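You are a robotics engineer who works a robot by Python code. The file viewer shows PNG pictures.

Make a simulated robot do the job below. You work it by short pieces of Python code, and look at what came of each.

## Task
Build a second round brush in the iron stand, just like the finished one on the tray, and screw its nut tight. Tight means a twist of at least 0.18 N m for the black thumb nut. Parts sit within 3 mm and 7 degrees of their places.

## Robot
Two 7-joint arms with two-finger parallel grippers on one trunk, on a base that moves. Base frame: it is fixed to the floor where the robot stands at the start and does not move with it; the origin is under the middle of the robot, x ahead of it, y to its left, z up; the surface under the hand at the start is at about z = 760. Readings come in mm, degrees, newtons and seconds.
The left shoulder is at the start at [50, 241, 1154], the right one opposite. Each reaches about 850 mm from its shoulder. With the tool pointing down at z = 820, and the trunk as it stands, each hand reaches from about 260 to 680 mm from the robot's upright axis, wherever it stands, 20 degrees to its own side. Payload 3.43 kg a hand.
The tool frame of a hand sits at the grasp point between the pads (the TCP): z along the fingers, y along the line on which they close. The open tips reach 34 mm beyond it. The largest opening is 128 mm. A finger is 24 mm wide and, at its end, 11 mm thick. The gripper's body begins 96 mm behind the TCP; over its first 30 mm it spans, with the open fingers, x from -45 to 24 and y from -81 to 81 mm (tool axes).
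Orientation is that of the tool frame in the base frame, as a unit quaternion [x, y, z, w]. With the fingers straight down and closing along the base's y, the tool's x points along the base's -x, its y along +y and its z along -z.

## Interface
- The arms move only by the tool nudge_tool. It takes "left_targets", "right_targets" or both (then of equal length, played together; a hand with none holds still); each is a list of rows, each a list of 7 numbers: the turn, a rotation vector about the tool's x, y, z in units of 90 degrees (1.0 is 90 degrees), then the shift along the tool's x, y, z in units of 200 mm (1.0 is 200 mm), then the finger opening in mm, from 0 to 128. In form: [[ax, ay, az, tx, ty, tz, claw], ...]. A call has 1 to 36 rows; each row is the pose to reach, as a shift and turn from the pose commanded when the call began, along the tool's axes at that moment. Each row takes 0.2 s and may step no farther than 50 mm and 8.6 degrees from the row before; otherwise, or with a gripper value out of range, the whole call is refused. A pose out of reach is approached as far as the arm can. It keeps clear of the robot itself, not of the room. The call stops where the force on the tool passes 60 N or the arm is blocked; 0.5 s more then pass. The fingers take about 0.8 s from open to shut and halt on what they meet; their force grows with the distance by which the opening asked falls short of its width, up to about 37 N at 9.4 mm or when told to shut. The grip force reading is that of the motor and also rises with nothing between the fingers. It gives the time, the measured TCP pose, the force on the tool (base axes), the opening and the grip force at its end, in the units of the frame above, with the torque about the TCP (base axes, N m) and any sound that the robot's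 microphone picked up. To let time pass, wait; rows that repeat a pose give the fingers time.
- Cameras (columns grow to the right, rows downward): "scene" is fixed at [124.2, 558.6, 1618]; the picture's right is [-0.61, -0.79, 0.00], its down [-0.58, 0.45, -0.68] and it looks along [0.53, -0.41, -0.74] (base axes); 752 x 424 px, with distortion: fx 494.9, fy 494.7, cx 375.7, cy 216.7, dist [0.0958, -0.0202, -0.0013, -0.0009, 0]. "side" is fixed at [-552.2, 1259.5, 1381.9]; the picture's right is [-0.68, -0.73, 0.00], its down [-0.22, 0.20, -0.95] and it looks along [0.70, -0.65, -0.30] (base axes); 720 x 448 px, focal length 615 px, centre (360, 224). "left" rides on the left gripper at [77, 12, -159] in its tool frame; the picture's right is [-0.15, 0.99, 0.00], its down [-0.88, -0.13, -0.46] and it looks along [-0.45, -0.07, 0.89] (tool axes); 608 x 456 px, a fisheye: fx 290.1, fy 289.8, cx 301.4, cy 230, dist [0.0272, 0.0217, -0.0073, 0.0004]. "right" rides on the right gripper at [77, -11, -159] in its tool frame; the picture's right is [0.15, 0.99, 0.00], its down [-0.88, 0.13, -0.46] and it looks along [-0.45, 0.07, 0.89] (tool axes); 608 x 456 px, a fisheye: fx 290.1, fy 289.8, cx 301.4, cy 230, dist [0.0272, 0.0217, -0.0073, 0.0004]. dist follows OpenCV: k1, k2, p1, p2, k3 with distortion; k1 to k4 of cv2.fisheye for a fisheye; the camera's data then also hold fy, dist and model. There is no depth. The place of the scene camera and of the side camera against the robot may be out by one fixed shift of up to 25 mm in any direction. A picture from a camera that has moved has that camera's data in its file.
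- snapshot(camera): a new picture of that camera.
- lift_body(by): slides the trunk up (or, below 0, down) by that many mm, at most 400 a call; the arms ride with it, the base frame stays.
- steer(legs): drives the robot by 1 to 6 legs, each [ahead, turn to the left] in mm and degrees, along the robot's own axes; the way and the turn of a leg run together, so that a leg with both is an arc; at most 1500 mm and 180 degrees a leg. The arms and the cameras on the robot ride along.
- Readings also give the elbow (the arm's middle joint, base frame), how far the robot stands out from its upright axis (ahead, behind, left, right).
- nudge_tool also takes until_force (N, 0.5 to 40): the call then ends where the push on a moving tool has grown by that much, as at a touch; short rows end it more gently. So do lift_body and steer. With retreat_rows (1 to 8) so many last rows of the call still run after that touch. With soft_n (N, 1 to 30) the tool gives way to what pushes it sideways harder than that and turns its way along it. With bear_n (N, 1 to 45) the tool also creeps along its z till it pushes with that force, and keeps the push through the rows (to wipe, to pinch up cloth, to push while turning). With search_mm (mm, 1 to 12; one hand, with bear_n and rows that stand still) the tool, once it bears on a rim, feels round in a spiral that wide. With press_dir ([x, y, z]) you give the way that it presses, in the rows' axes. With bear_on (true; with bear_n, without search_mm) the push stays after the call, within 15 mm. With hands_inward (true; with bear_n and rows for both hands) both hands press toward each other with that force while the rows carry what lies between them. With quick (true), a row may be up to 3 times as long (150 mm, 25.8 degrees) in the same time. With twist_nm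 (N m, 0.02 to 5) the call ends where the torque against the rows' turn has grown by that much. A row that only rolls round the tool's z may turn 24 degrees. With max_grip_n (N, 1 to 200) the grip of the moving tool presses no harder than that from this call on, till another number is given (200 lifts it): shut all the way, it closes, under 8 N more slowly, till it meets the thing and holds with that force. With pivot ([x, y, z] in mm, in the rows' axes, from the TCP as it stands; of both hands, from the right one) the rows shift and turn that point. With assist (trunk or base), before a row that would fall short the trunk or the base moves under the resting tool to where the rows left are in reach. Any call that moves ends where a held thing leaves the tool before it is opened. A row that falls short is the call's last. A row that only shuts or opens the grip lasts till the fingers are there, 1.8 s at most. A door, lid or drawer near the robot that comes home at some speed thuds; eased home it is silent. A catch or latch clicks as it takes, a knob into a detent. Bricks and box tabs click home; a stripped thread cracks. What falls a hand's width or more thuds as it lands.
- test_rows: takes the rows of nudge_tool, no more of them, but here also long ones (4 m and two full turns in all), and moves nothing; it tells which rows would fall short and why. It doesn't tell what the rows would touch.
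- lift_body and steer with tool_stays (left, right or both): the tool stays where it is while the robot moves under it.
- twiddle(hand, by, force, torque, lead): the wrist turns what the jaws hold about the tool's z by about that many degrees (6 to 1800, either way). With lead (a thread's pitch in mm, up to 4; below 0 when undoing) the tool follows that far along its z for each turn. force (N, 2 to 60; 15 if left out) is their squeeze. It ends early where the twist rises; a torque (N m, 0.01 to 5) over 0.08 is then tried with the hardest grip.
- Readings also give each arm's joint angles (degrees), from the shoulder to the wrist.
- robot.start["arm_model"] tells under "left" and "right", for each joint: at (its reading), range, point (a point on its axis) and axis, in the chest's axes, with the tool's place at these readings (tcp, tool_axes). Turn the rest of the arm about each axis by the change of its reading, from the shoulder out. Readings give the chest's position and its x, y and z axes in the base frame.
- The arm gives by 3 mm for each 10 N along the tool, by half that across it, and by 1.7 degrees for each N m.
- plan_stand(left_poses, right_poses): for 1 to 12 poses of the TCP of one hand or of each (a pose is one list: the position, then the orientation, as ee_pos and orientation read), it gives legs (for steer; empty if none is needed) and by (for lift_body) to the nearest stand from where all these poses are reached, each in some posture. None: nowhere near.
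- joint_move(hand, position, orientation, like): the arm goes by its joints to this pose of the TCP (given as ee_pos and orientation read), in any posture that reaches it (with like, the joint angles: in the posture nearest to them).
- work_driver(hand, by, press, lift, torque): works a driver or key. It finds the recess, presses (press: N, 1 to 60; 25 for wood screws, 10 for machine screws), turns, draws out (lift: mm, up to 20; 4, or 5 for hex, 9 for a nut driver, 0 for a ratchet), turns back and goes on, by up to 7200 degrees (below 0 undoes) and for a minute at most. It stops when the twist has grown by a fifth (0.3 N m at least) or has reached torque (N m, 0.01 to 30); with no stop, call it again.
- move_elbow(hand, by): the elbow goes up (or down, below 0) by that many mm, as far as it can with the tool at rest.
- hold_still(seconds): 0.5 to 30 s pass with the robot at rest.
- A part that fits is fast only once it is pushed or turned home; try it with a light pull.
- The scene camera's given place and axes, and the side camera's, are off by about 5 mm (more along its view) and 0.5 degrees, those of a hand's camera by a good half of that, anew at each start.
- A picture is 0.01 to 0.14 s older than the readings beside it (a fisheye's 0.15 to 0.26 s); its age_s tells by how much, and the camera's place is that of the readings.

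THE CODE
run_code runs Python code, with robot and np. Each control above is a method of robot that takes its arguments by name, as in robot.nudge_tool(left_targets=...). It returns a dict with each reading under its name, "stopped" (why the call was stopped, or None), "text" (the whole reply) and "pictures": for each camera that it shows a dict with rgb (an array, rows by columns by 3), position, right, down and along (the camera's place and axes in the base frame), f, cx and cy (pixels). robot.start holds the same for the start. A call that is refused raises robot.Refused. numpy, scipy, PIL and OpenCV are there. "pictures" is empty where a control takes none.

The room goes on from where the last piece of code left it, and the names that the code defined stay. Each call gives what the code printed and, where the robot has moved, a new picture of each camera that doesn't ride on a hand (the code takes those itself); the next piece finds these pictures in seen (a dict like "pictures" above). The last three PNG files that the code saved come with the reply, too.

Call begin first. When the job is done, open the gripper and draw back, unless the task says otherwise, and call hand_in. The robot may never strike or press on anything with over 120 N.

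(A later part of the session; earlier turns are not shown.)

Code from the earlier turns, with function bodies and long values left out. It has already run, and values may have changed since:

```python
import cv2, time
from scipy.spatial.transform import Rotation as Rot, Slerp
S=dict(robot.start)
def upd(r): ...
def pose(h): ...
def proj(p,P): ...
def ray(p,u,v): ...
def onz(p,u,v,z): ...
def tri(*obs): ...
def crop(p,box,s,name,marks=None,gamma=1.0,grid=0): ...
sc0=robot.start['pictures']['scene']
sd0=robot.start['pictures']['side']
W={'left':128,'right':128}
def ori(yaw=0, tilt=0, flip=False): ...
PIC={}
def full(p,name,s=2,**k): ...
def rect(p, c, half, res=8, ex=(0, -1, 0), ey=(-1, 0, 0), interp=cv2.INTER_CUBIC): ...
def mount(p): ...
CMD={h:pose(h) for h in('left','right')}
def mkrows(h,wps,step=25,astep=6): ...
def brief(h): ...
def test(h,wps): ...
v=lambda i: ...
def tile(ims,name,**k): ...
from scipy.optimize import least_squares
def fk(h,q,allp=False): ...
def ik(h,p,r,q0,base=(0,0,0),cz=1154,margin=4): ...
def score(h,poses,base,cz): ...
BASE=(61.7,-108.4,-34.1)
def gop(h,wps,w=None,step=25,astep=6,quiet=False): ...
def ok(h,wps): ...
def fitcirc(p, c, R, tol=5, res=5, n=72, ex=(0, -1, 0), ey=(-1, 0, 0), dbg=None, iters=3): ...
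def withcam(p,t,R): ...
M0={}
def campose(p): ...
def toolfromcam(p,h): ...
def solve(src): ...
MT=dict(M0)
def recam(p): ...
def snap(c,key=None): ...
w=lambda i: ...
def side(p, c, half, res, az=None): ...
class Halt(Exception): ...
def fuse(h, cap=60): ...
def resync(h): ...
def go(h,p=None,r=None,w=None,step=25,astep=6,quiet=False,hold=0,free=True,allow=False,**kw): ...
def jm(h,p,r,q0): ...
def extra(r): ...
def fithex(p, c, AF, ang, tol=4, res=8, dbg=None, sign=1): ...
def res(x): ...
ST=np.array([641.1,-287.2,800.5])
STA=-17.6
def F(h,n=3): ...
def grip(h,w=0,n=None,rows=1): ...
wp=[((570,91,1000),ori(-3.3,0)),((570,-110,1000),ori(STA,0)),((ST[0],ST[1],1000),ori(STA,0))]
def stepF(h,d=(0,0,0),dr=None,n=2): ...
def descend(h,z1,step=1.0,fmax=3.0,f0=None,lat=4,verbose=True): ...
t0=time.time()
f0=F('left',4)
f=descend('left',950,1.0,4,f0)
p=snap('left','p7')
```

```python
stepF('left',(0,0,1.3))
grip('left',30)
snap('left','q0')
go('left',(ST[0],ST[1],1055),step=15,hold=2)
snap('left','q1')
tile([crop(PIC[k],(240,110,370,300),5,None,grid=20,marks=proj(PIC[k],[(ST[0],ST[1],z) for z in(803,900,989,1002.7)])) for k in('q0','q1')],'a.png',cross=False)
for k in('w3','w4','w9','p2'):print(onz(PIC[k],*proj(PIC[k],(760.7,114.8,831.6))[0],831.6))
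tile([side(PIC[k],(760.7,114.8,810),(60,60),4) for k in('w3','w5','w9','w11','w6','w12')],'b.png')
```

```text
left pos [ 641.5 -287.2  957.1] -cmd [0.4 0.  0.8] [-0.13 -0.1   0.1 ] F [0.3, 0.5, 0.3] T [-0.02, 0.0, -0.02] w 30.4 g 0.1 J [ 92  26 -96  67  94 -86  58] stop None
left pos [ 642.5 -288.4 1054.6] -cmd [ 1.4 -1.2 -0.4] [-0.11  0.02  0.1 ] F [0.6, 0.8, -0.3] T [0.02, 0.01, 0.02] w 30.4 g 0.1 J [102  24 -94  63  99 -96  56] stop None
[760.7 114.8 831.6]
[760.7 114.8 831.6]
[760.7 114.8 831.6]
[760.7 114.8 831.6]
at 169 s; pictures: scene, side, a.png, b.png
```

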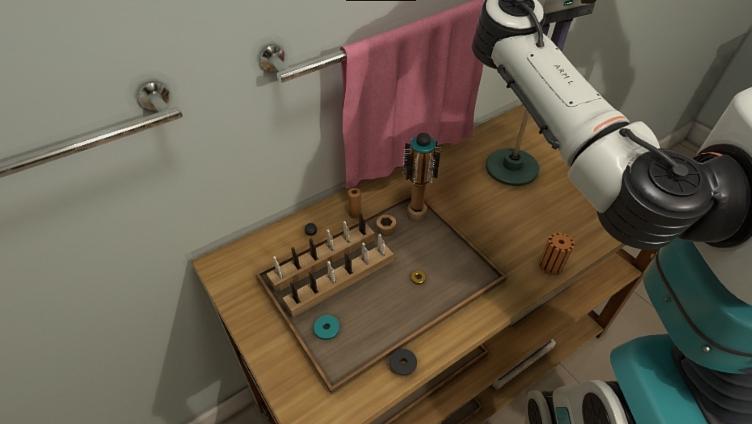

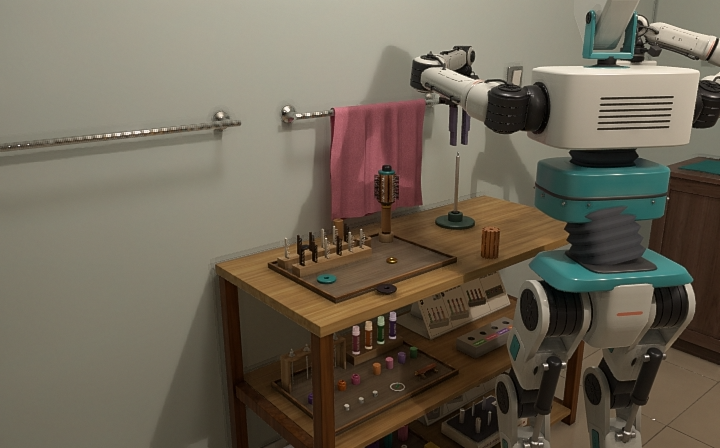

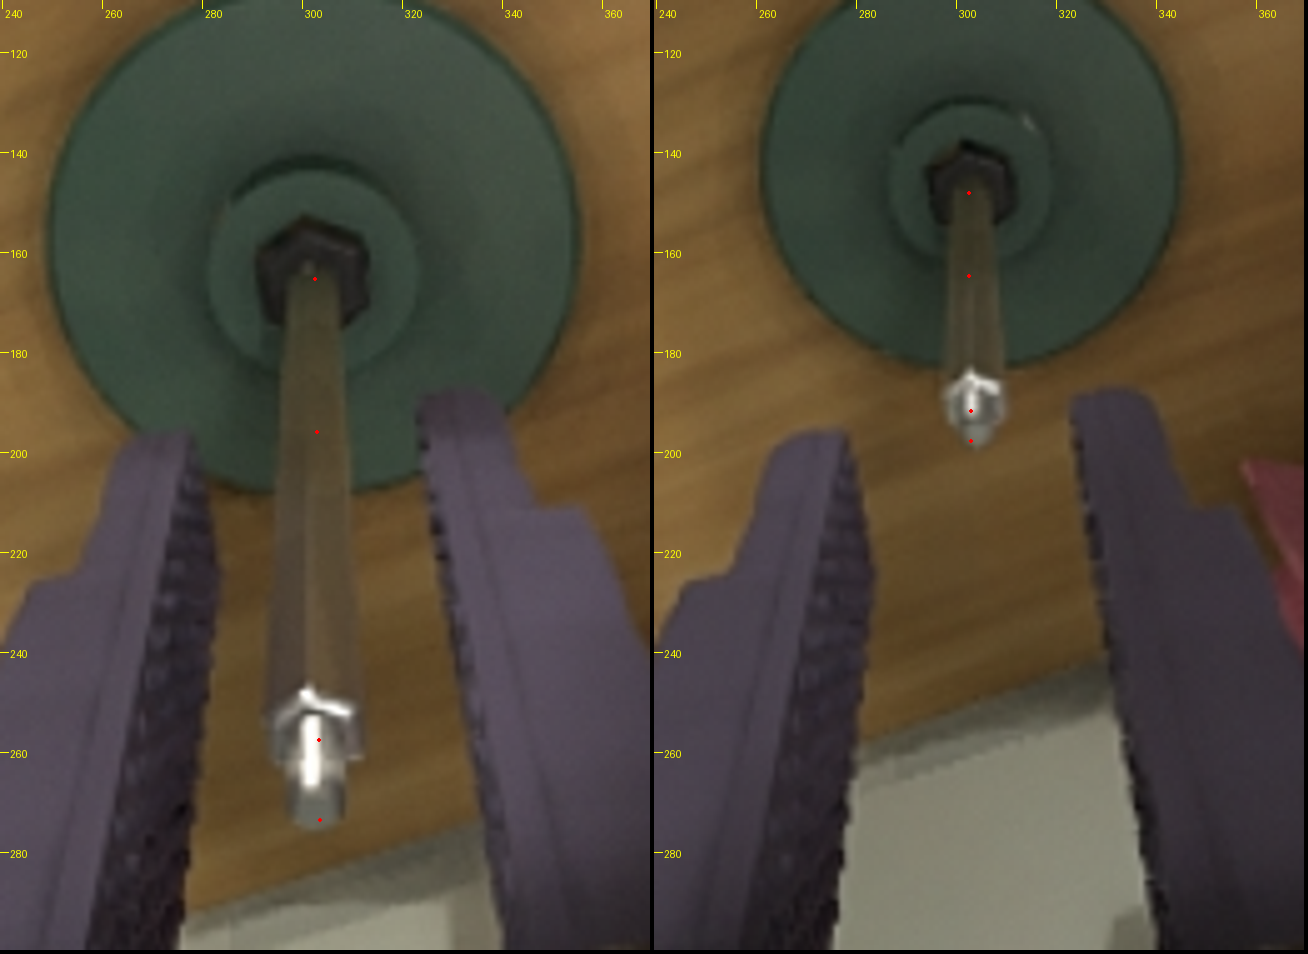

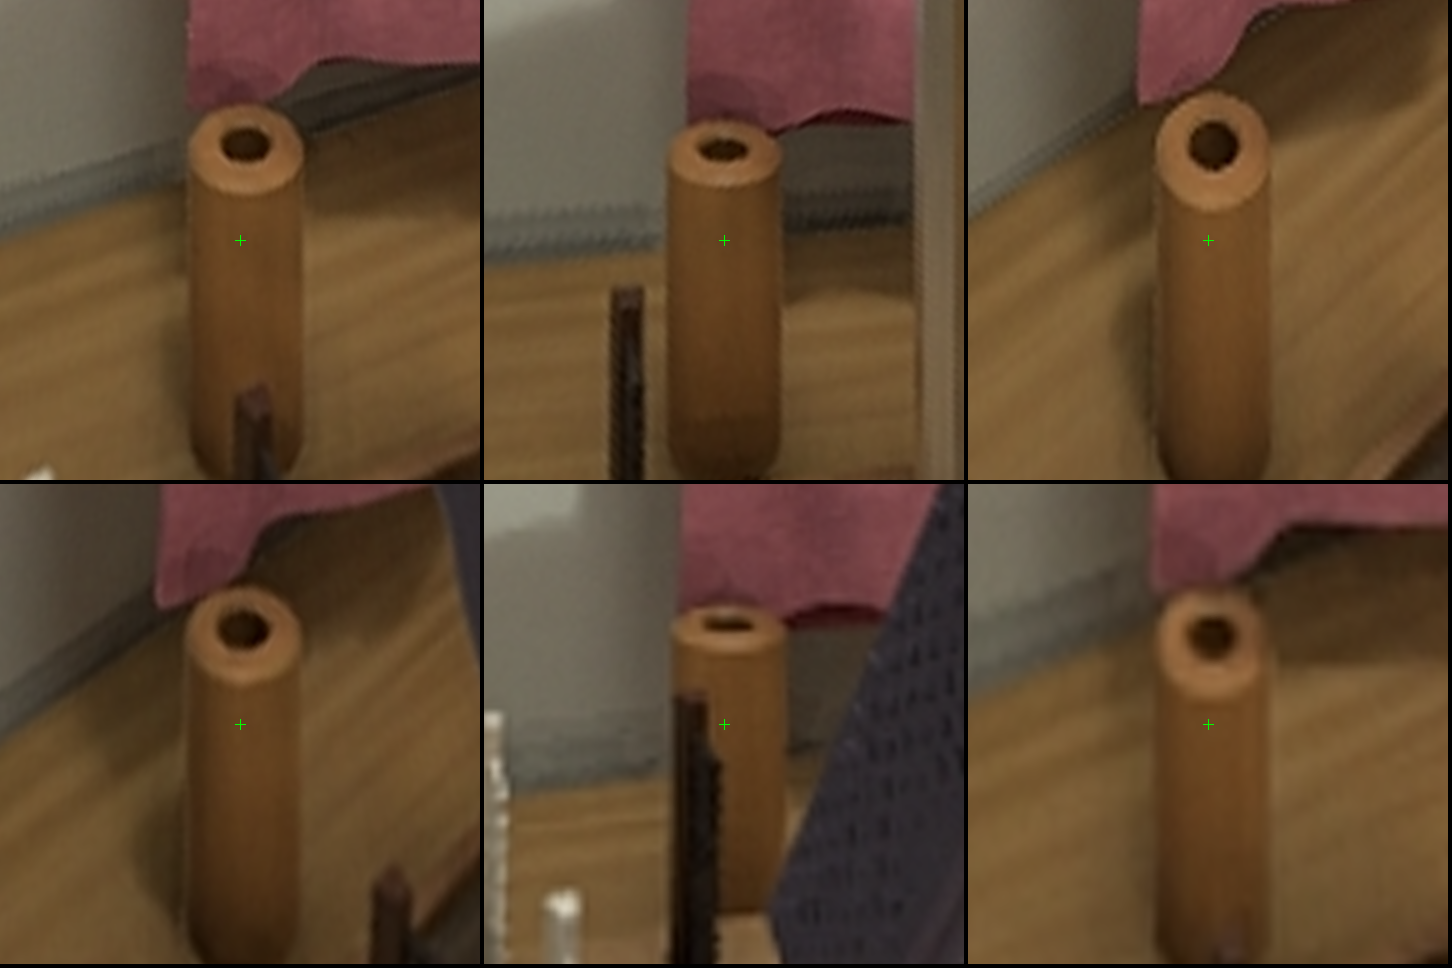

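```python
OR=[];dbg=[]
for k in['c1','v0','v1','v2','v5','v6','v7']:
    o=fithex(PIC[k],(387.8,-121,841),10.8,-1,tol=3,dbg=dbg);print(k,o);OR.append((0,PIC[k],proj(PIC[k],o[0])[0]))
for k in['c1','v2','v3']:
    o=fithex(PIC[k],(563.5,-343,800.5),24.8,-17.6,tol=5,dbg=dbg);print(k,o);OR.append((1,PIC[k],proj(PIC[k],o[0])[0]))
for k in['v4','v5','v7']:
    o=fithex(PIC[k],(639.5,-286.5,800.5),24.8,-17.6,tol=5,dbg=dbg);print(k,o);OR.append((2,PIC[k],proj(PIC[k],o[0])[0]))
for k in['c1','v0','v1']:
    o=fitcirc(PIC[k],(529,125,775.8),15,tol=4,dbg=dbg);print(k,o);OR.append((3,PIC[k],proj(PIC[k],o[0])[0]))
tile([cv2.resize(d,(200,200)) for d in dbg],'a.png',cols=8)
vk=['v%d'%i for i in range(8)]
gt=np.mean([PIC[k]['tool'][0]-PIC[k]['cmd'][0] for k in vk]+[toolfromcam(PIC[k],'right')[0]-PIC[k]['cmd'][0] for k in vk],0)
gr=np.mean([(toolfromcam(PIC[k],'right')[1]*PIC[k]['cmd'][1].inv()).as_rotvec(degrees=True) for k in vk],0);print(gt,gr)
def res(x):
    out=[]
    for j,p,uv in OR:
        t,R=p['cmd'];t=t+gt;R=Rot.from_rotvec(gr,degrees=True)*R
        out+=list(proj(withcam(p,t+R.apply(M0['right'][0]+x[:3]),R*Rot.from_rotvec(x[3:6],degrees=True)*M0['right'][1]),x[6+3*j:9+3*j])[0]-uv)
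    return np.r_[out,x[:3]/3*0.6,x[3:6]/0.3*0.6,(x[11]-800.8),(x[12:15]-[641.1,-287.2,800.8]),(x[15:18]-[529.05,125.2,775.8])]
s=least_squares(res,np.r_[np.zeros(6),388,-121,841,563,-343,800,641,-287,800,529,125,776])
print(np.sqrt(np.mean(s.fun[:2*len(OR)]**2)),s.x[:6],s.x[6:].reshape(-1,3),s.fun)
MT['right']=(M0['right'][0]+s.x[:3],Rot.from_rotvec(s.x[3:6],degrees=True)*M0['right'][1])
```

```text
c1 (array([ 388.35, -120.32,  841.  ]), np.float64(10.736156713836994), np.float64(1.2322653138076567), np.float64(0.05327267271936664))
v0 (array([ 388.08, -119.8 ,  841.  ]), np.float64(10.799621727301963), np.float64(0.8541754703735842), np.float64(0.05389258880370251))
v1 (array([ 388.99, -121.45,  841.  ]), np.float64(11.231299097014057), np.float64(0.05160766583499581), np.float64(0.21962409656428017))
v2 (array([ 388.44, -123.37,  841.  ]), np.float64(11.344882296044329), np.float64(1.0457199556416679), np.float64(0.14228563912719094))
v5 (array([ 387.3 , -120.89,  841.  ]), np.float64(10.650426245734264), np.float64(1.3887744793414514), np.float64(0.07671703258494134))
v6 (array([ 386.79, -121.48,  841.  ]), np.float64(10.579210441633736), np.float64(1.7710466769101638), np.float64(0.053110799819468646))
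v7 (array([ 386.09, -120.97,  841.  ]), np.float64(11.080088624672303), np.float64(0.7764622825502732), np.float64(0.1472883012348709))
c1 (array([ 560.62, -339.16,  800.5 ]), np.float64(23.969353004559277), np.float64(-20.234040290002383), np.float64(0.14220293030205866))
v2 (array([ 563.42, -345.87,  800.5 ]), np.float64(24.493682879256546), np.float64(-20.37547530381955), np.float64(0.1276885227035418))
v3 (array([ 562.86, -344.56,  800.5 ]), np.float64(25.0332158993535), np.float64(-21.294583151716537), np.float64(0.05602523161235862))
v4 (array([ 639.96, -287.18,  800.5 ]), np.float64(24.55860221060012), np.float64(-18.346213590354967), np.float64(0.17161970206072574))
v5 (array([ 638.8 , -286.83,  800.5 ]), np.float64(24.175425848120312), np.float64(-17.912144642586103), np.float64(0.24355245819531302))
v7 (array([ 638.65, -285.86,  800.5 ]), np.float64(24.549313120482662), np.float64(-18.272823087416096), np.float64(0.14435508604844483))
c1 (array([530.55, 123.83, 775.8 ]), np.float64(15.003400284756259), np.float64(0.40584507380905155))
v0 (array([531.49, 126.47, 775.8 ]), np.float64(15.02324079786718), np.float64(0.2898019204549822))
v1 (array([531.63, 125.76, 775.8 ]), np.float64(15.220046490630594), np.float64(0.29894964591290396))
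[-0.06 -1.19  1.07] [ 0.21 -0.02  0.  ]
0.6597990510655651 [ 3.05  0.61 -1.81  0.39 -0.61 -0.09] [[ 386.75 -121.94  840.84]
 [ 564.07 -346.95  800.71]
 [ 641.53 -286.64  800.64]
 [ 530.25  124.6   775.88]] [ 1.6  -0.86 -0.75 -0.01 -1.26  1.49 -0.42 -0.14  0.47  0.52  0.   -0.02 -0.91  0.49 -0.23 -0.46 -0.13  0.45  0.68  0.02  0.04 -0.8  -0.12  0.87
 -0.22 -0.53  0.9  -0.7   0.52 -0.03 -0.47 -0.15  0.61  0.12 -0.36  0.78 -1.22 -0.18 -0.09  0.43  0.56 -0.16  1.2  -0.6   0.08]
at 169 s; pictures: a.png
```

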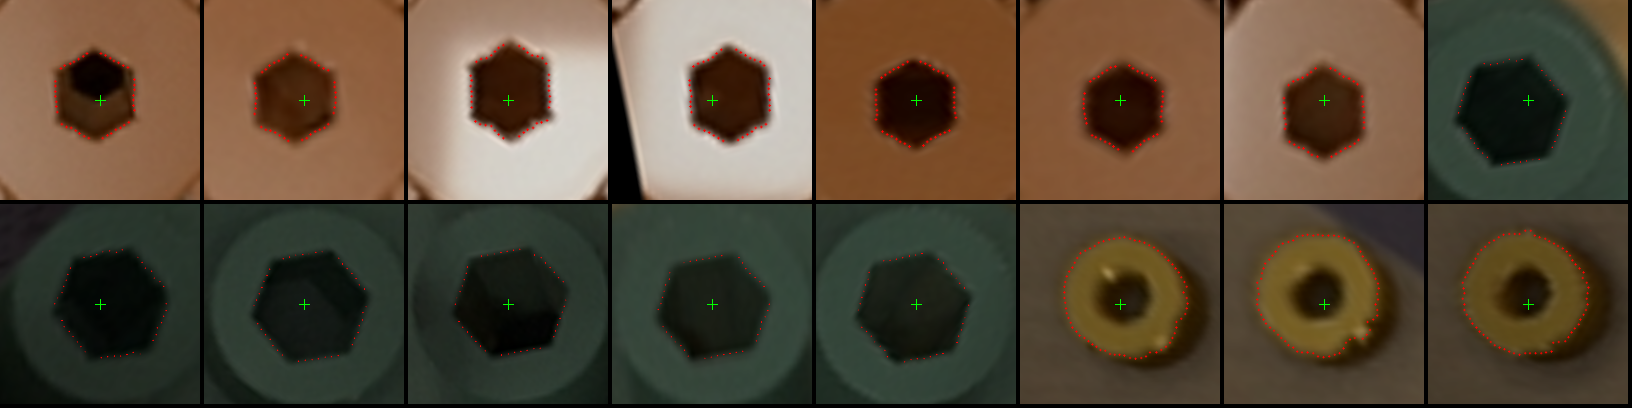

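```python
def boxpts(x0,x1,y0,y1,z0,z1,d=6):
    g=[np.linspace(a,b,max(2,int(abs(b-a)/d)+1)) for a,b in((x0,x1),(y0,y1),(z0,z1))]
    P=np.stack(np.meshgrid(*g),-1).reshape(-1,3)
    m=np.zeros(len(P),bool)
    for k in range(3):m|=(P[:,k]==g[k][0])|(P[:,k]==g[k][-1])
    return P[m]
def hand(h,w):
    s=12 if h=='left' else -12
    d={'tip':np.vstack([boxpts(-12,12,k*w/2,k*(w/2+11),8,34,4) for k in(1,-1)]),
       'finger':np.vstack([boxpts(-12,12,k*w/2,k*(w/2+21),-96,8) for k in(1,-1)]),
       'body':boxpts(-45,26,-81,81,-175,-96,10),'wrist':boxpts(-50,50,-50,50,-290,-175,15),
       'cam':boxpts(50,112,s-28,s+28,-205,-145,10)}
    return d
def cyl(c,r,z0,z1): return lambda P:np.hypot(np.maximum(np.hypot(P[:,0]-c[0],P[:,1]-c[1])-r,0),np.maximum(np.maximum(z0-P[:,2],P[:,2]-z1),0))
TR=Rot.from_euler('z',-3.3,degrees=True)
def obox(c,hs):
    return lambda P:np.linalg.norm(np.maximum(abs(TR.inv().apply(P-np.array(c)))-hs,0),axis=1)
OBST={'table':lambda P:np.where(P[:,0]>330,P[:,2]-760,999),'model':cyl((671,8),43,890,970),'modelcap':cyl((671,8),25,760,997),
 'rackF':obox((621,253,805),(20,108,45)),'rackB':obox((690,250,805),(20,108,45)),'towel':obox((800,-85,1000),(28,222,155)),'rail':obox((795,0,1143),(10,900,10)),'wall':obox((900,0,1000),(45,1500,1000)),
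 'holder':cyl((676,91),22,760,793),'rod':cyl(ST,6,760,1003),'stand':cyl(ST,60,760,773),'boss':cyl(ST,24,760,801),'barrel':cyl((387,-122),25,760,841),'nut':cyl((782,225),14,760,778),'handle':cyl((761,114),14,760,834)}
def clear(h,p,r,w,skip=(),thr=25):
    out=[]
    for n,P in hand(h,w).items():
        Q=r.apply(P)+np.array(p,float)
        for o,f in OBST.items():
            if o in skip:continue
            d=f(Q).min()
            if d<thr:out.append((n,o,round(d)))
    return out
print('towel corner',tri((w(3),*proj(w(3),np.array([760.7,114.8,810])+(188-240)/4*np.array([np.sin(np.arctan2(*(np.array([760.7,114.8])-w(3)['position'][:2])[::-1])),-np.cos(np.arctan2(*(np.array([760.7,114.8])-w(3)['position'][:2])[::-1])),0])+[0,0,(240-108)/4])[0]),(sc0,346,188),(sd0,331,219)))
print('model',fitcirc(PIC['p1'],(671,8,980),25,tol=5),fitcirc(PIC['p2'],(671,8,980),25,tol=5))
HP=np.array([761,114,820.])
for yaw in(-20,-40,-60,-80):
  for tl in(35,45):
    r_=ori(yaw,tl);p_=HP-r_.apply([0,0,12]);print(yaw,tl,clear('left',p_,r_,50,('handle',)),ik('left',p_,r_,[100,85,-95,96,91,-95,42],BASE,1194)[:2])
```

```text
towel corner (array([786.64, 124.03, 843.08]), [array([-3.4, 10.4]), array([1.4, 2. ]), array([1.6, 2. ])])
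model (array([666.07,   9.25, 980.  ]), np.float64(25.033487281265216), np.float64(0.20608251443002779)) (array([666.35,   9.41, 980.  ]), np.float64(25.02222044612948), np.float64(0.16989852199133004))
-20 35 [('tip', 'towel', 16), ('finger', 'towel', 14), ('body', 'model', 6), ('body', 'modelcap', 24)] (array([  82.43,   90.8 , -114.77,   96.42,   59.59,  -27.17,   41.2 ]), np.float64(0.02108944929406782))
-20 45 [('tip', 'towel', 16), ('finger', 'rackB', 15), ('finger', 'towel', 16), ('body', 'model', 7), ('body', 'modelcap', 25), ('cam', 'rackF', 3)] (array([  87.43,   92.98, -126.05,   99.67,   21.94,  -18.72,   76.18]), np.float64(0.08293009111379902))
-40 35 [('tip', 'towel', 15), ('finger', 'rackB', 23), ('finger', 'towel', 6), ('body', 'model', 20)] (array([  83.94,   90.92, -116.48,   87.12,  106.74,  -23.65,  -22.07]), np.float64(0.03174853674805357))
-40 45 [('tip', 'towel', 14), ('finger', 'rackB', 13), ('finger', 'towel', 8), ('cam', 'rackF', 2), ('cam', 'rackB', 25)] (array([  94.97,   93.56, -132.98,   88.28,  137.74,  -11.02,  -54.37]), np.float64(0.16898021872576965))
-60 35 [('tip', 'towel', 15), ('finger', 'rackB', 14), ('finger', 'towel', 0), ('body', 'towel', 16)] (array([  84.67,   86.3 , -118.58,   73.36,  140.11,  -36.87,  -69.74]), np.float64(0.09828716665854441))
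-60 45 [('tip', 'towel', 14), ('finger', 'rackB', 5), ('finger', 'towel', 1), ('cam', 'rackF', 10), ('cam', 'rackB', 2)] (array([ 19.98,  86.84, -56.44,  71.15, 160.  , -35.92, -90.61]), np.float64(0.272818874324378))
-80 35 [('tip', 'towel', 15), ('finger', 'rackB', 6), ('finger', 'towel', 0), ('body', 'towel', 6)] (array([  80.06,   77.25, -117.08,   54.83,  152.91,  -56.17,  -96.64]), np.float64(0.040632994637450716))
-80 45 [('tip', 'towel', 14), ('finger', 'rackB', 3), ('finger', 'towel', 0), ('body', 'towel', 25), ('cam', 'rackB', 2)] (array([  47.11,   75.94,  -78.  ,   46.76,  155.28,  -63.6 , -104.48]), np.float64(0.06757256820215327))
at 169 s; pictures: none, as the robot has not moved
```

```python
OBST['model']=cyl((669,8.5),43,890,970);OBST['modelcap']=cyl((669,8.5),25,760,997)
OBST['towel']=obox((806,-85,1000),(26,220,155))
def pathclear(h,wps,w,skip=(),thr=12):
    _,poses=mkrows(h,[(p,r,w) for p,r in wps],20,8);worst={}
    for p,r in poses:
        for n,o,d in clear(h,p,r,w,skip,thr):
            if d<worst.get((n,o),(999,))[0]:worst[(n,o)]=(d,np.round(p))
    if worst:print('near',worst)
    return worst
rH=ori(-28,35);pH=HP-rH.apply([0,0,12])
wp=[((590,-150,1050),ori(-20,0)),((590,60,1050),ori(-20,0)),((660,180,1000),ori(-28,15)),(pH-rH.apply([0,0,90]),rH)]
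pathclear('left',wp+[(pH,rH)],50)
if ok('left',wp+[(pH,rH)]):
    gop('left',wp,w=50);print(S['left_elbow'])
    go('left',hold=1,quiet=True);p=snap('left','h0')
    print(fitcirc(p,(761,114,832),14,tol=3))
    tile([rect(p,(761,114,833),25,8),side(p,(761,114,800),(50,50),6),crop(p,(200,100,400,300),3,None,grid=20)],'a.png')
```

```text
near {('tip', 'handle'): (11, array([737., 127., 859.])), ('finger', 'handle'): (11, array([755., 117., 830.]))}
left pos [708.6 142.5 904.1] -cmd [-0.74  1.03  0.55] [-0.12 -0.12  0.17] F [-0.4, 0.2, -0.8] T [-0.05, -0.02, -0.02] w 50.3 g 0.0 J [ 105  110 -120  108   74  -42   10] stop None
[338.1, 359.1, 1168.3]
(array([761.88, 114.21, 832.  ]), np.float64(14.58162262681681), np.float64(0.19734859121778303))
at 177 s; pictures: scene, side, a.png
```

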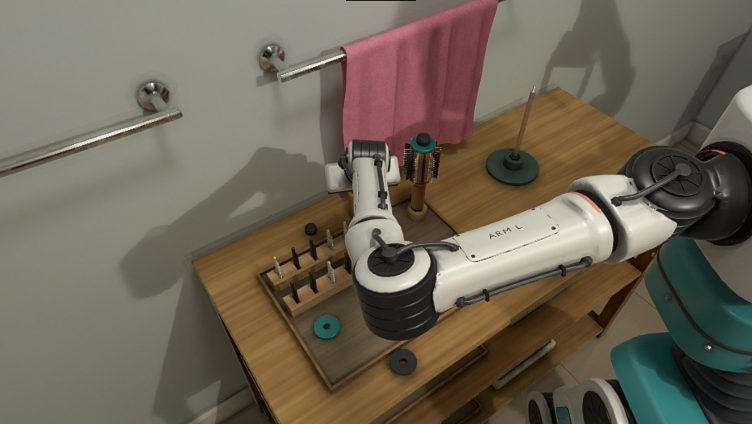

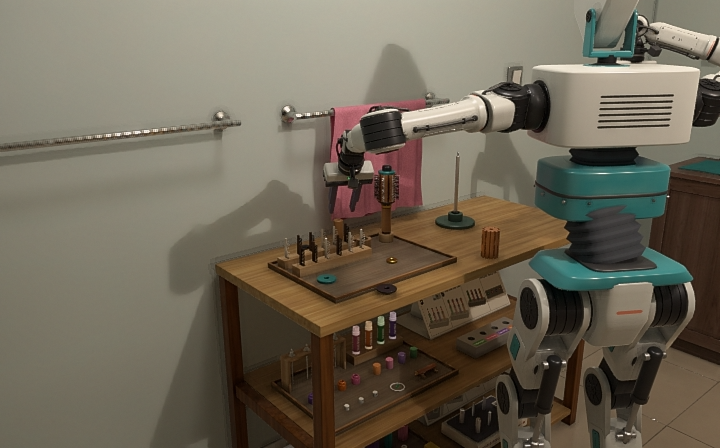

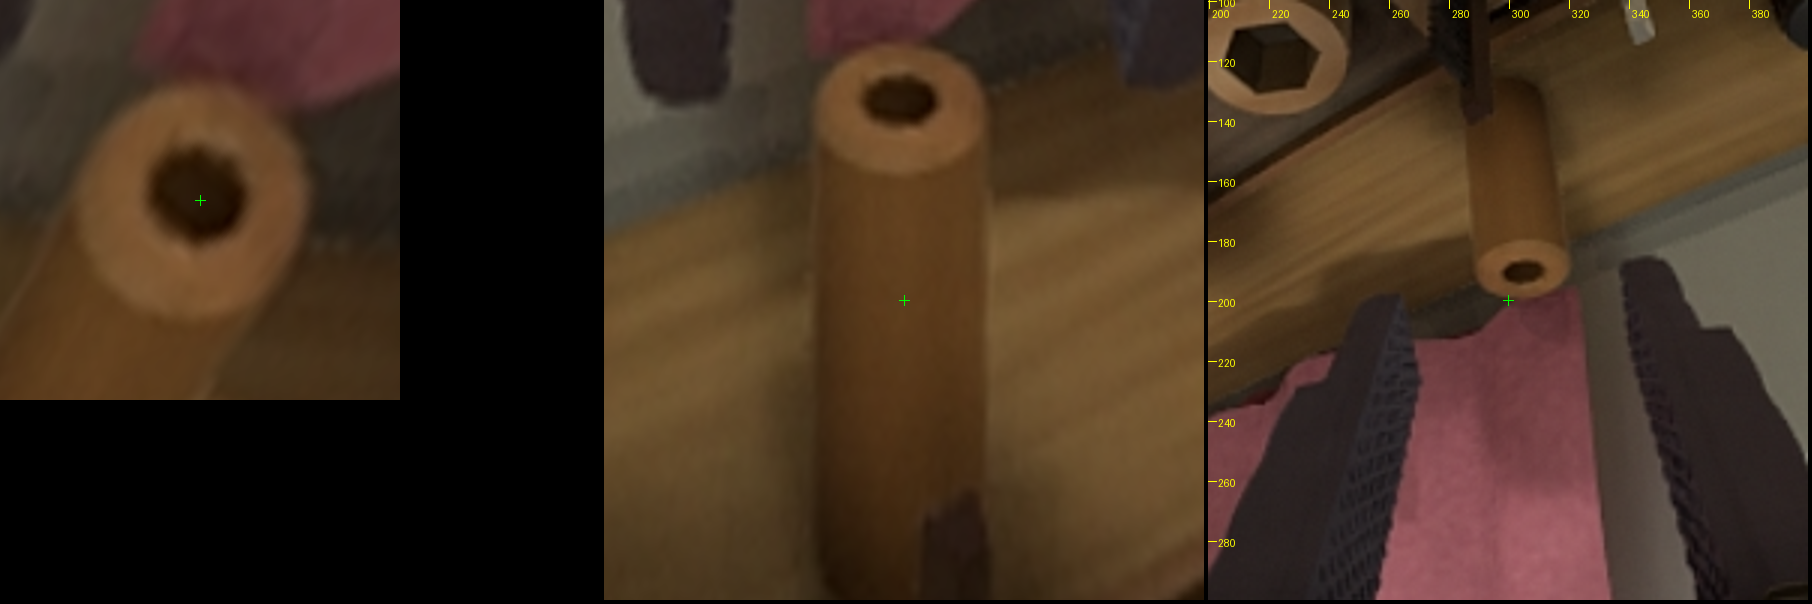

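```python
HP=np.array([761.3,114.5,815.]);pH=HP-rH.apply([0,0,12])
print(clear('left',pH,rH,50,('handle',)))
go('left',pH,rH,step=10,hold=2)
snap('left','h1');print(F('left'))
grip('left',0,n=25);print(F('left'))
snap('left','h2')
go('left',pH+[0,0,15],step=4,free=False);print(F('left'))
snap('left','h3')
tile([crop(PIC[k],(240,90,370,260),4,None,grid=20) for k in('h1','h2','h3')],'a.png',cross=False,gamma=0.8)
```

```text
[('tip', 'towel', 22), ('finger', 'towel', 20), ('body', 'model', 13)]
left pos [754.2 117.8 824.4] -cmd [-1.02  0.07 -0.43] [-0.23 -0.1   0.14] F [-0.4, 0.9, 0.0] T [0.04, 0.01, 0.05] w 50.3 g 0.1 J [  95   91 -130   92   74  -21   20] stop None
[-0.1  -0.04  0.18]
left pos [754.3 117.8 824.7] -cmd [-0.89  0.07 -0.12] [-0.11 -0.12  0.17] F [-0.3, 0.2, -0.1] T [0.01, 0.01, -0.03] w 27.4 g 21.3 J [  95   91 -130   92   74  -21   20] stop None
[-0.1   0.24  0.05]
left pos [754.7 118.2 840.2] -cmd [-0.52  0.47  0.37] [-0.22 -0.09  0.14] F [0.2, -0.4, -0.4] T [-0.02, -0.04, -0.02] w 27.4 g 21.7 J [  96   92 -128   94   75  -24   18] stop None
[-0.04 -0.17 -0.06]
at 184 s; pictures: scene, side, a.png
```

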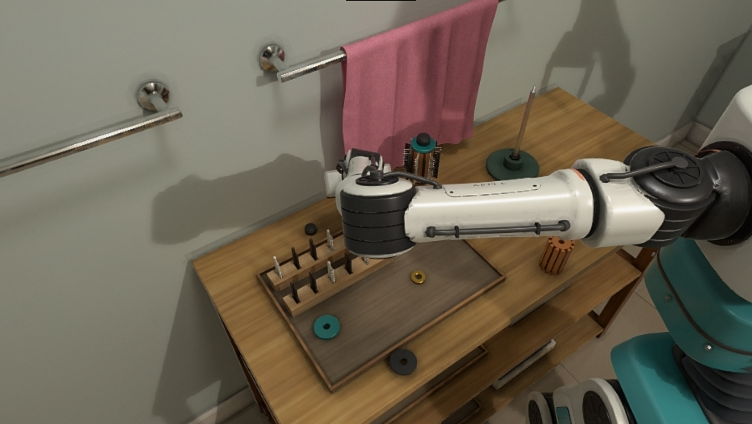

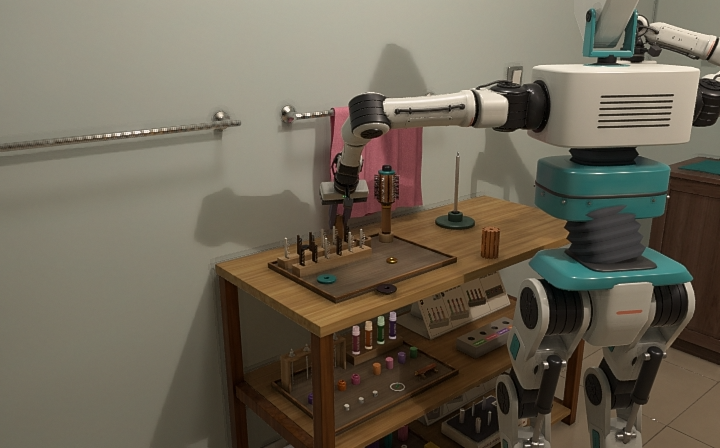

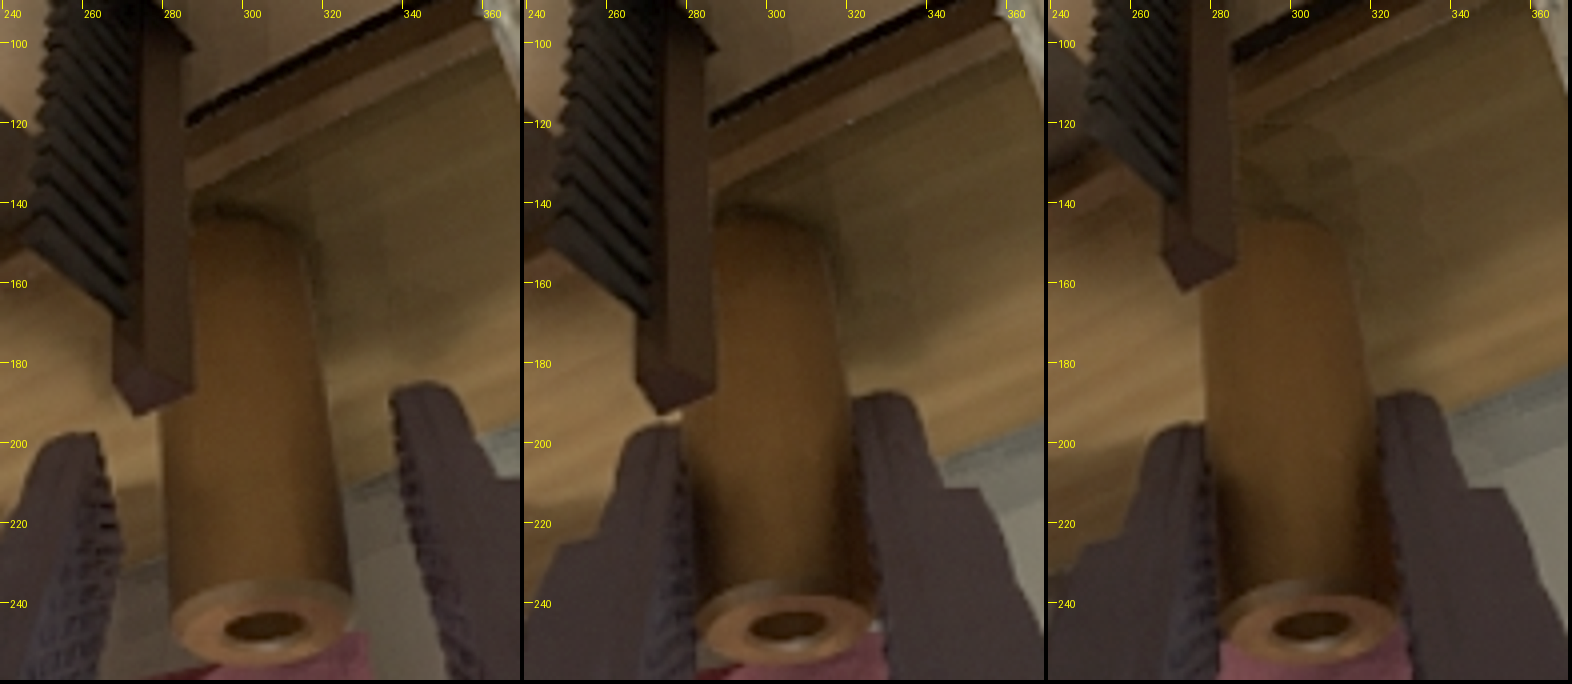

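```python
def place_for(target,obj_t,r):
    # TCP position that puts the tool-frame point obj_t at target
    return np.array(target,float)-r.apply(obj_t)
hb=rH.inv().apply(np.array([761.3,114.5,760])-pH)   # handle bottom in tool frame
rS=ori(-40,35)
wp=[(pH+[-25,8,45],rH),(pH+[-35,20,140],rH),((670,150,1100),rH),((650,-100,1100),rS),(place_for((ST[0],ST[1],1020),hb,rS),rS)]
del OBST['handle']
pathclear('left',wp,28)
if ok('left',wp+[(place_for((ST[0],ST[1],803),hb,rS),rS)]):
    gop('left',wp,step=20);print(S['left_elbow'])
def obs_pose(C,yaw,tilt,h='right',flip=False):
    r=ori(yaw,tilt,flip);return np.array(C,float)-r.apply(MT[h][0]),r
pO,rO=obs_pose((540,-400,1005),5,60);print(pO)
wpr=[((400,-480,1080),ori(0,45)),(pO-[120,30,0],rO),(pO,rO)]
pathclear('right',wpr,0);print(ok('right',wpr))
```

```text
near {('body', 'model'): (11, array([743., 122., 855.]))}
left pos [ 636.6 -283.2 1084.1] -cmd [ 0.77 -0.42 -0.73] [ 0.14 -0.07  0.22] F [-0.1, 0.0, -1.0] T [0.04, 0.0, -0.03] w 27.4 g 21.4 J [ 99  44 -87 106  69 -78  58] stop None
[546.4, 98.7, 1235.1]
[ 717.59 -373.08  994.06]
True
at 194 s; pictures: scene, side
```

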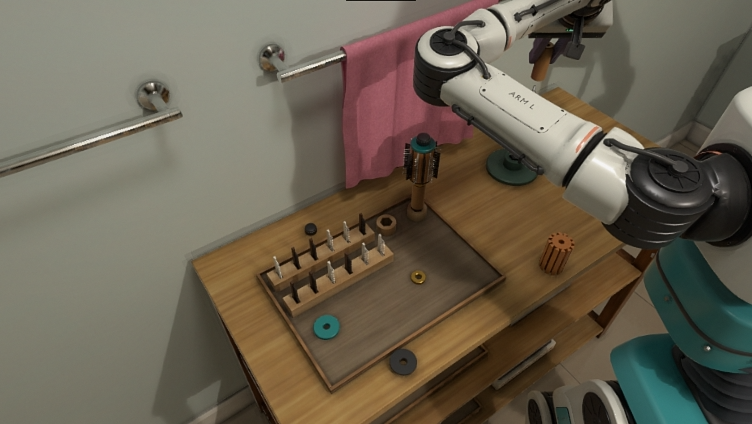

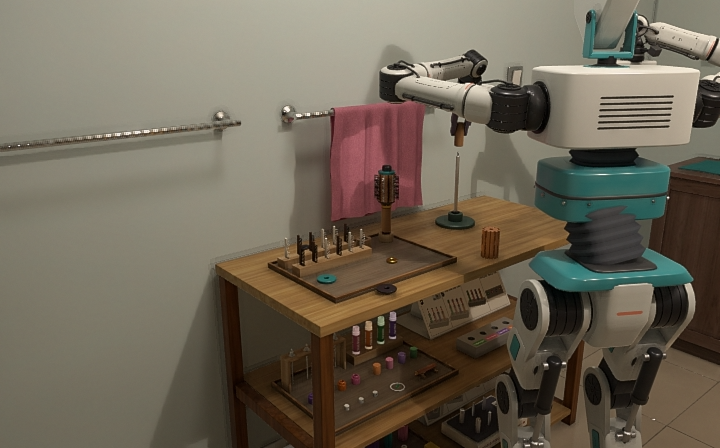

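```python
from scipy.spatial import cKDTree
def hh(pl=None,pr=None):
    pl=pl or CMD['left'];pr=pr or CMD['right']
    A=pl[1].apply(np.vstack(list(hand('left',max(W['left'],S['left_width'])).values())))+pl[0]
    B=pr[1].apply(np.vstack(list(hand('right',max(W['right'],S['right_width'])).values())))+pr[0]
    return round(cKDTree(A).query(B)[0].min())
W['right']=4
pO,rO=obs_pose((548,-425,1005),10,60);print(pO)
wpr=[((400,-480,1080),ori(0,45)),(pO-[120,30,0],rO),(pO,rO)]
pathclear('right',wpr,4)
if ok('right',wpr):
    gop('right',wpr[:2]);print(hh(None,(pO,rO)),[hh((CMD['left'][0]-[0,0,d],rS),(pO,rO)) for d in(20,40,60,100)])
    go('right',pO,rO,hold=1)
    a=snap('right','o0');b=snap('left','o1')
    full(a,'a.png');tile([side(a,(ST[0],ST[1],1015),(30,40),9),side(b,(ST[0],ST[1],1015),(30,40),9)],'b.png')
```

```text
[ 722.57 -382.71  994.06]
right pos [ 602.4 -412.3  992.8] -cmd [-0.17  0.41 -1.26] [ 0.12  0.04 -0.12] F [-0.1, 0.2, 0.5] T [-0.04, 0.0, -0.01] w 3.4 g 0.0 J [  80   25  -92   91 -138   32 -134] stop None
2 [3, 4, 4, 1]
right pos [ 723.8 -384.2  991.6] -cmd [ 1.23 -1.49 -2.46] [ 0.11  0.19 -0.13] F [0.7, -0.6, 0.1] T [-0.04, -0.03, 0.0] w 3.4 g 0.0 J [  84    0  -97   52 -110   22 -158] stop None
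at 201 s; pictures: scene, side, a.png, b.png
```

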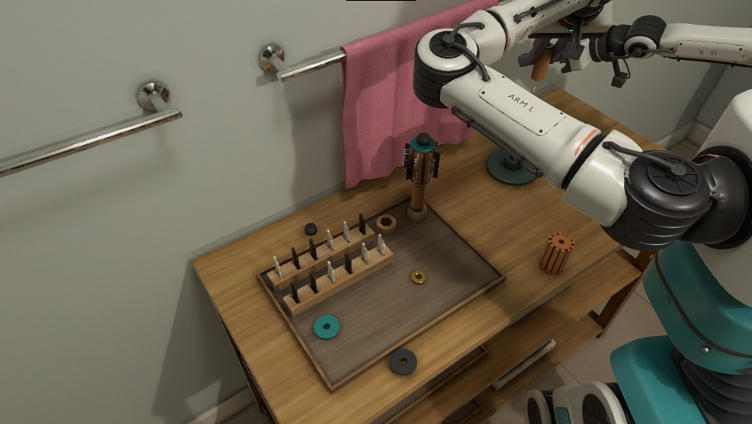

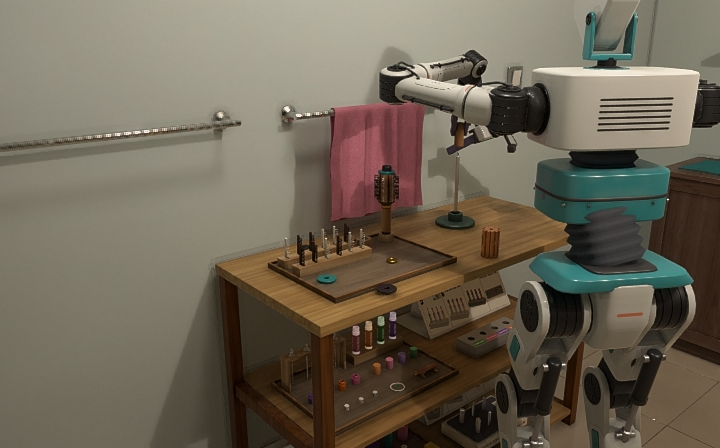

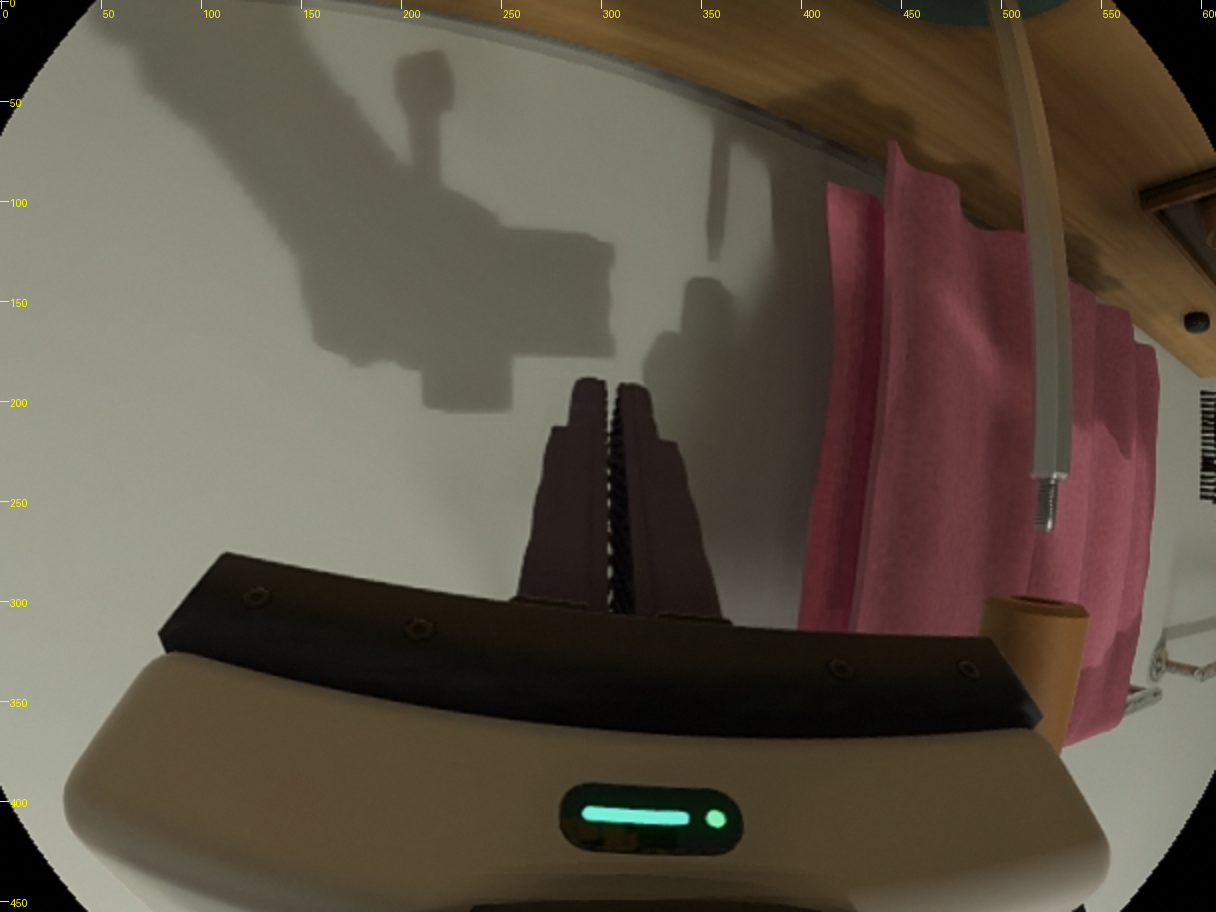

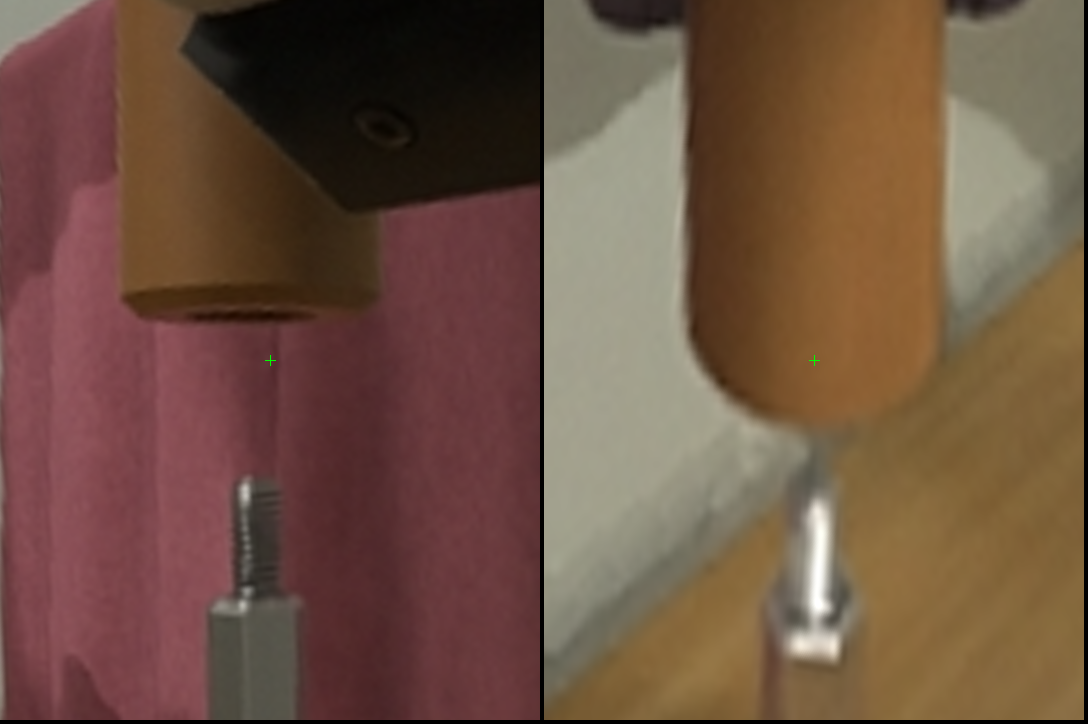

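```python
def hh(pl=None,pr=None,v=False):
    pl=pl or CMD['left'];pr=pr or CMD['right'];best=(999,)
    for a,A in hand('left',max(W['left'],S['left_width'])).items():
        T=cKDTree(pl[1].apply(A)+pl[0])
        for b,B in hand('right',max(W['right'],S['right_width'])).items():
            d=T.query(pr[1].apply(B)+pr[0])[0].min()
            if d<best[0]:best=(round(d),a,b)
    return best if v else best[0]
print(hh(v=True))
pR=pO+[-70,-100,-20]
print([hh((CMD['left'][0]-[0,0,d],rS),(pR,rO),True) for d in(0,50,100,150,220)])
go('right',pR,rO)
stepF('left',(0.7,0.1,-12))
f0=F('left',4)
f=descend('left',1040,2,2.5,f0);print(f)
a=snap('right','o0');b=snap('left','o1')
tile([side(a,(ST[0],ST[1],1000),(30,60),6),side(b,(ST[0],ST[1],1000),(30,60),6)],'b.png')
```

```text
(2, 'tip', 'body')
[(108, 'finger', 'body'), (107, 'body', 'body'), (85, 'body', 'body'), (82, 'body', 'body'), (95, 'body', 'body')]
right pos [ 651.9 -482.7  974.7] -cmd [-0.67  0.01  0.64] [ 0.06  0.13 -0.02] F [0.3, -0.6, -0.6] T [-0.01, 0.0, -0.01] w 3.4 g 0.0 J [  83   20  -99   69 -106   18 -164] stop None
[[1064.8, 0.6, -1.3, -0.8], [1062.8, -0.2, 0.4, -0.4], [1060.8, -0.3, 0.3, 0.3], [1058.8, 0.6, -0.5, -0.4], [1056.8, 0.8, 0.3, 0.1], [1054.8, 0.6, -0.4, -0.1], [1052.8, 0.0, -1.3, 0.3], [1050.8, 0.0, -0.6, 0.1], [1048.8, 0.7, -0.1, -0.7], [1046.8, -0.4, -0.4, 0.9], [1044.8, 0.2, -0.4, -0.7], [1042.8, 0.9, -1.4, -0.4], [1040.8, 0.9, -0.1, 0.8], [1040.0, 0.3, -0.3, -0.3]]
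[ 0.31 -0.27 -0.28]
at 212 s; pictures: scene, side, b.png
```

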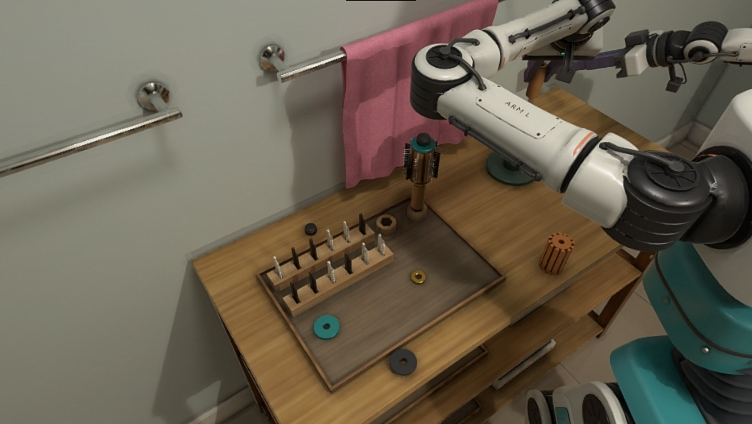

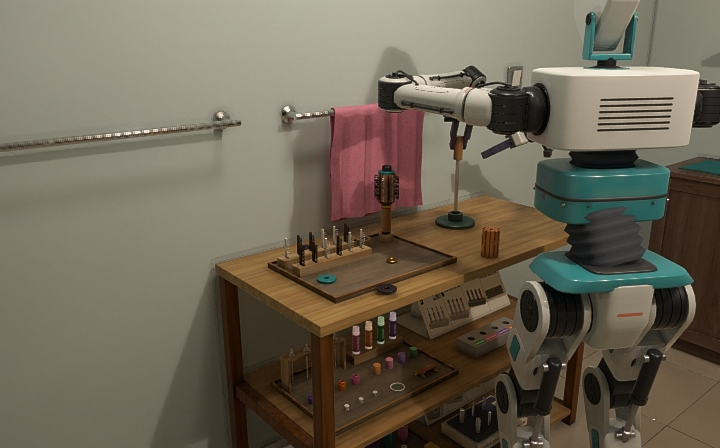

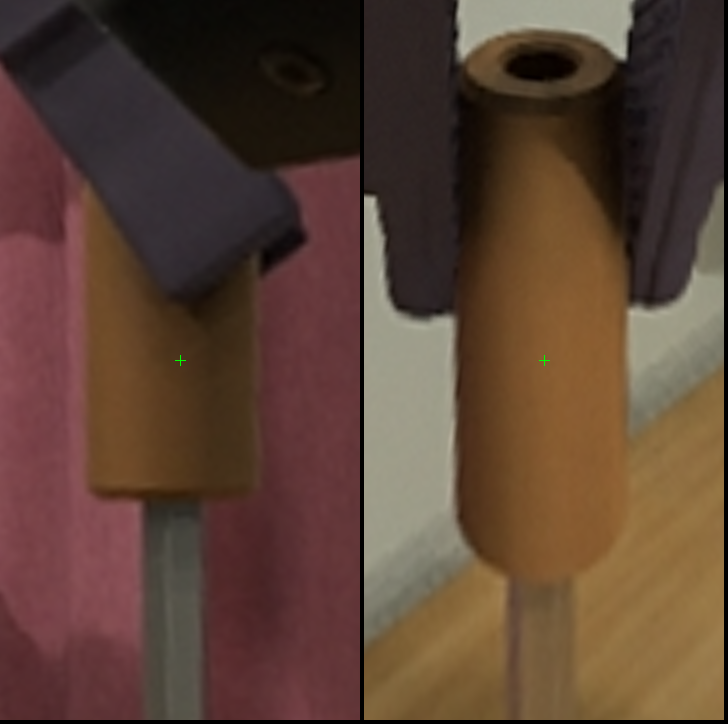

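```python
f=descend('left',880,5,3,f0);print(f,CMD['left'][0])
if CMD['left'][0][2]<881:
    f=descend('left',860,1,3,f0);print(f,CMD['left'][0])
b=snap('left','o1');a=snap('right','o0');brief('left')
tile([side(a,(ST[0],ST[1],890),(60,130),3),side(b,(ST[0],ST[1],840),(40,60),6)],'b.png')
```

```text
[[945.0, -1.4, -0.4, -0.2], [940.0, 0.1, -0.1, -0.4], [935.0, 0.9, 0.2, 0.0], [930.0, 0.8, -0.3, 0.3], [925.0, 0.4, 0.0, -0.2], [920.0, 0.4, -0.5, -0.2], [915.0, 0.8, 0.3, -0.3], [910.0, -0.1, -0.1, -0.6], [905.0, 0.6, -0.1, 0.2], [900.0, -0.2, -0.5, -0.2], [895.0, -1.1, -0.5, -0.1], [890.0, 1.2, -0.4, -1.1], [885.0, 0.4, -0.6, 0.9], [880.0, 0.4, -0.4, -0.3]]
[ 0.41 -0.37 -0.28] [ 636.55 -282.69  880.  ]
[[879.0, 0.7, -0.9, -1.2], [878.0, 0.4, 0.6, 0.4], [877.0, 0.1, -0.6, -0.3], [876.0, 0.0, 0.2, -0.3], [875.0, 1.3, -0.6, 0.4], [874.0, 0.2, -0.5, 0.8], [873.0, 0.9, -1.5, 0.0], [872.0, 1.1, -1.1, 0.5], [871.0, -0.4, 0.0, -0.6], [870.0, -0.5, -0.2, 0.8], [869.0, 0.3, -0.2, 1.4], [868.0, 0.2, -0.1, 4.1]]
[ 0.23 -0.13  4.08] [ 636.55 -282.69  868.  ]
left pos [ 636.2 -281.6  870.9] -cmd [-0.35  1.09  2.9 ] [ 0.09 -0.21  0.19] F [1.1, 0.5, 4.6] T [-0.01, -0.01, 0.0] w 27.2 g 21.1 J [ 77  43 -97 103  43 -60  69] stop None
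at 239 s; pictures: scene, side, b.png
```

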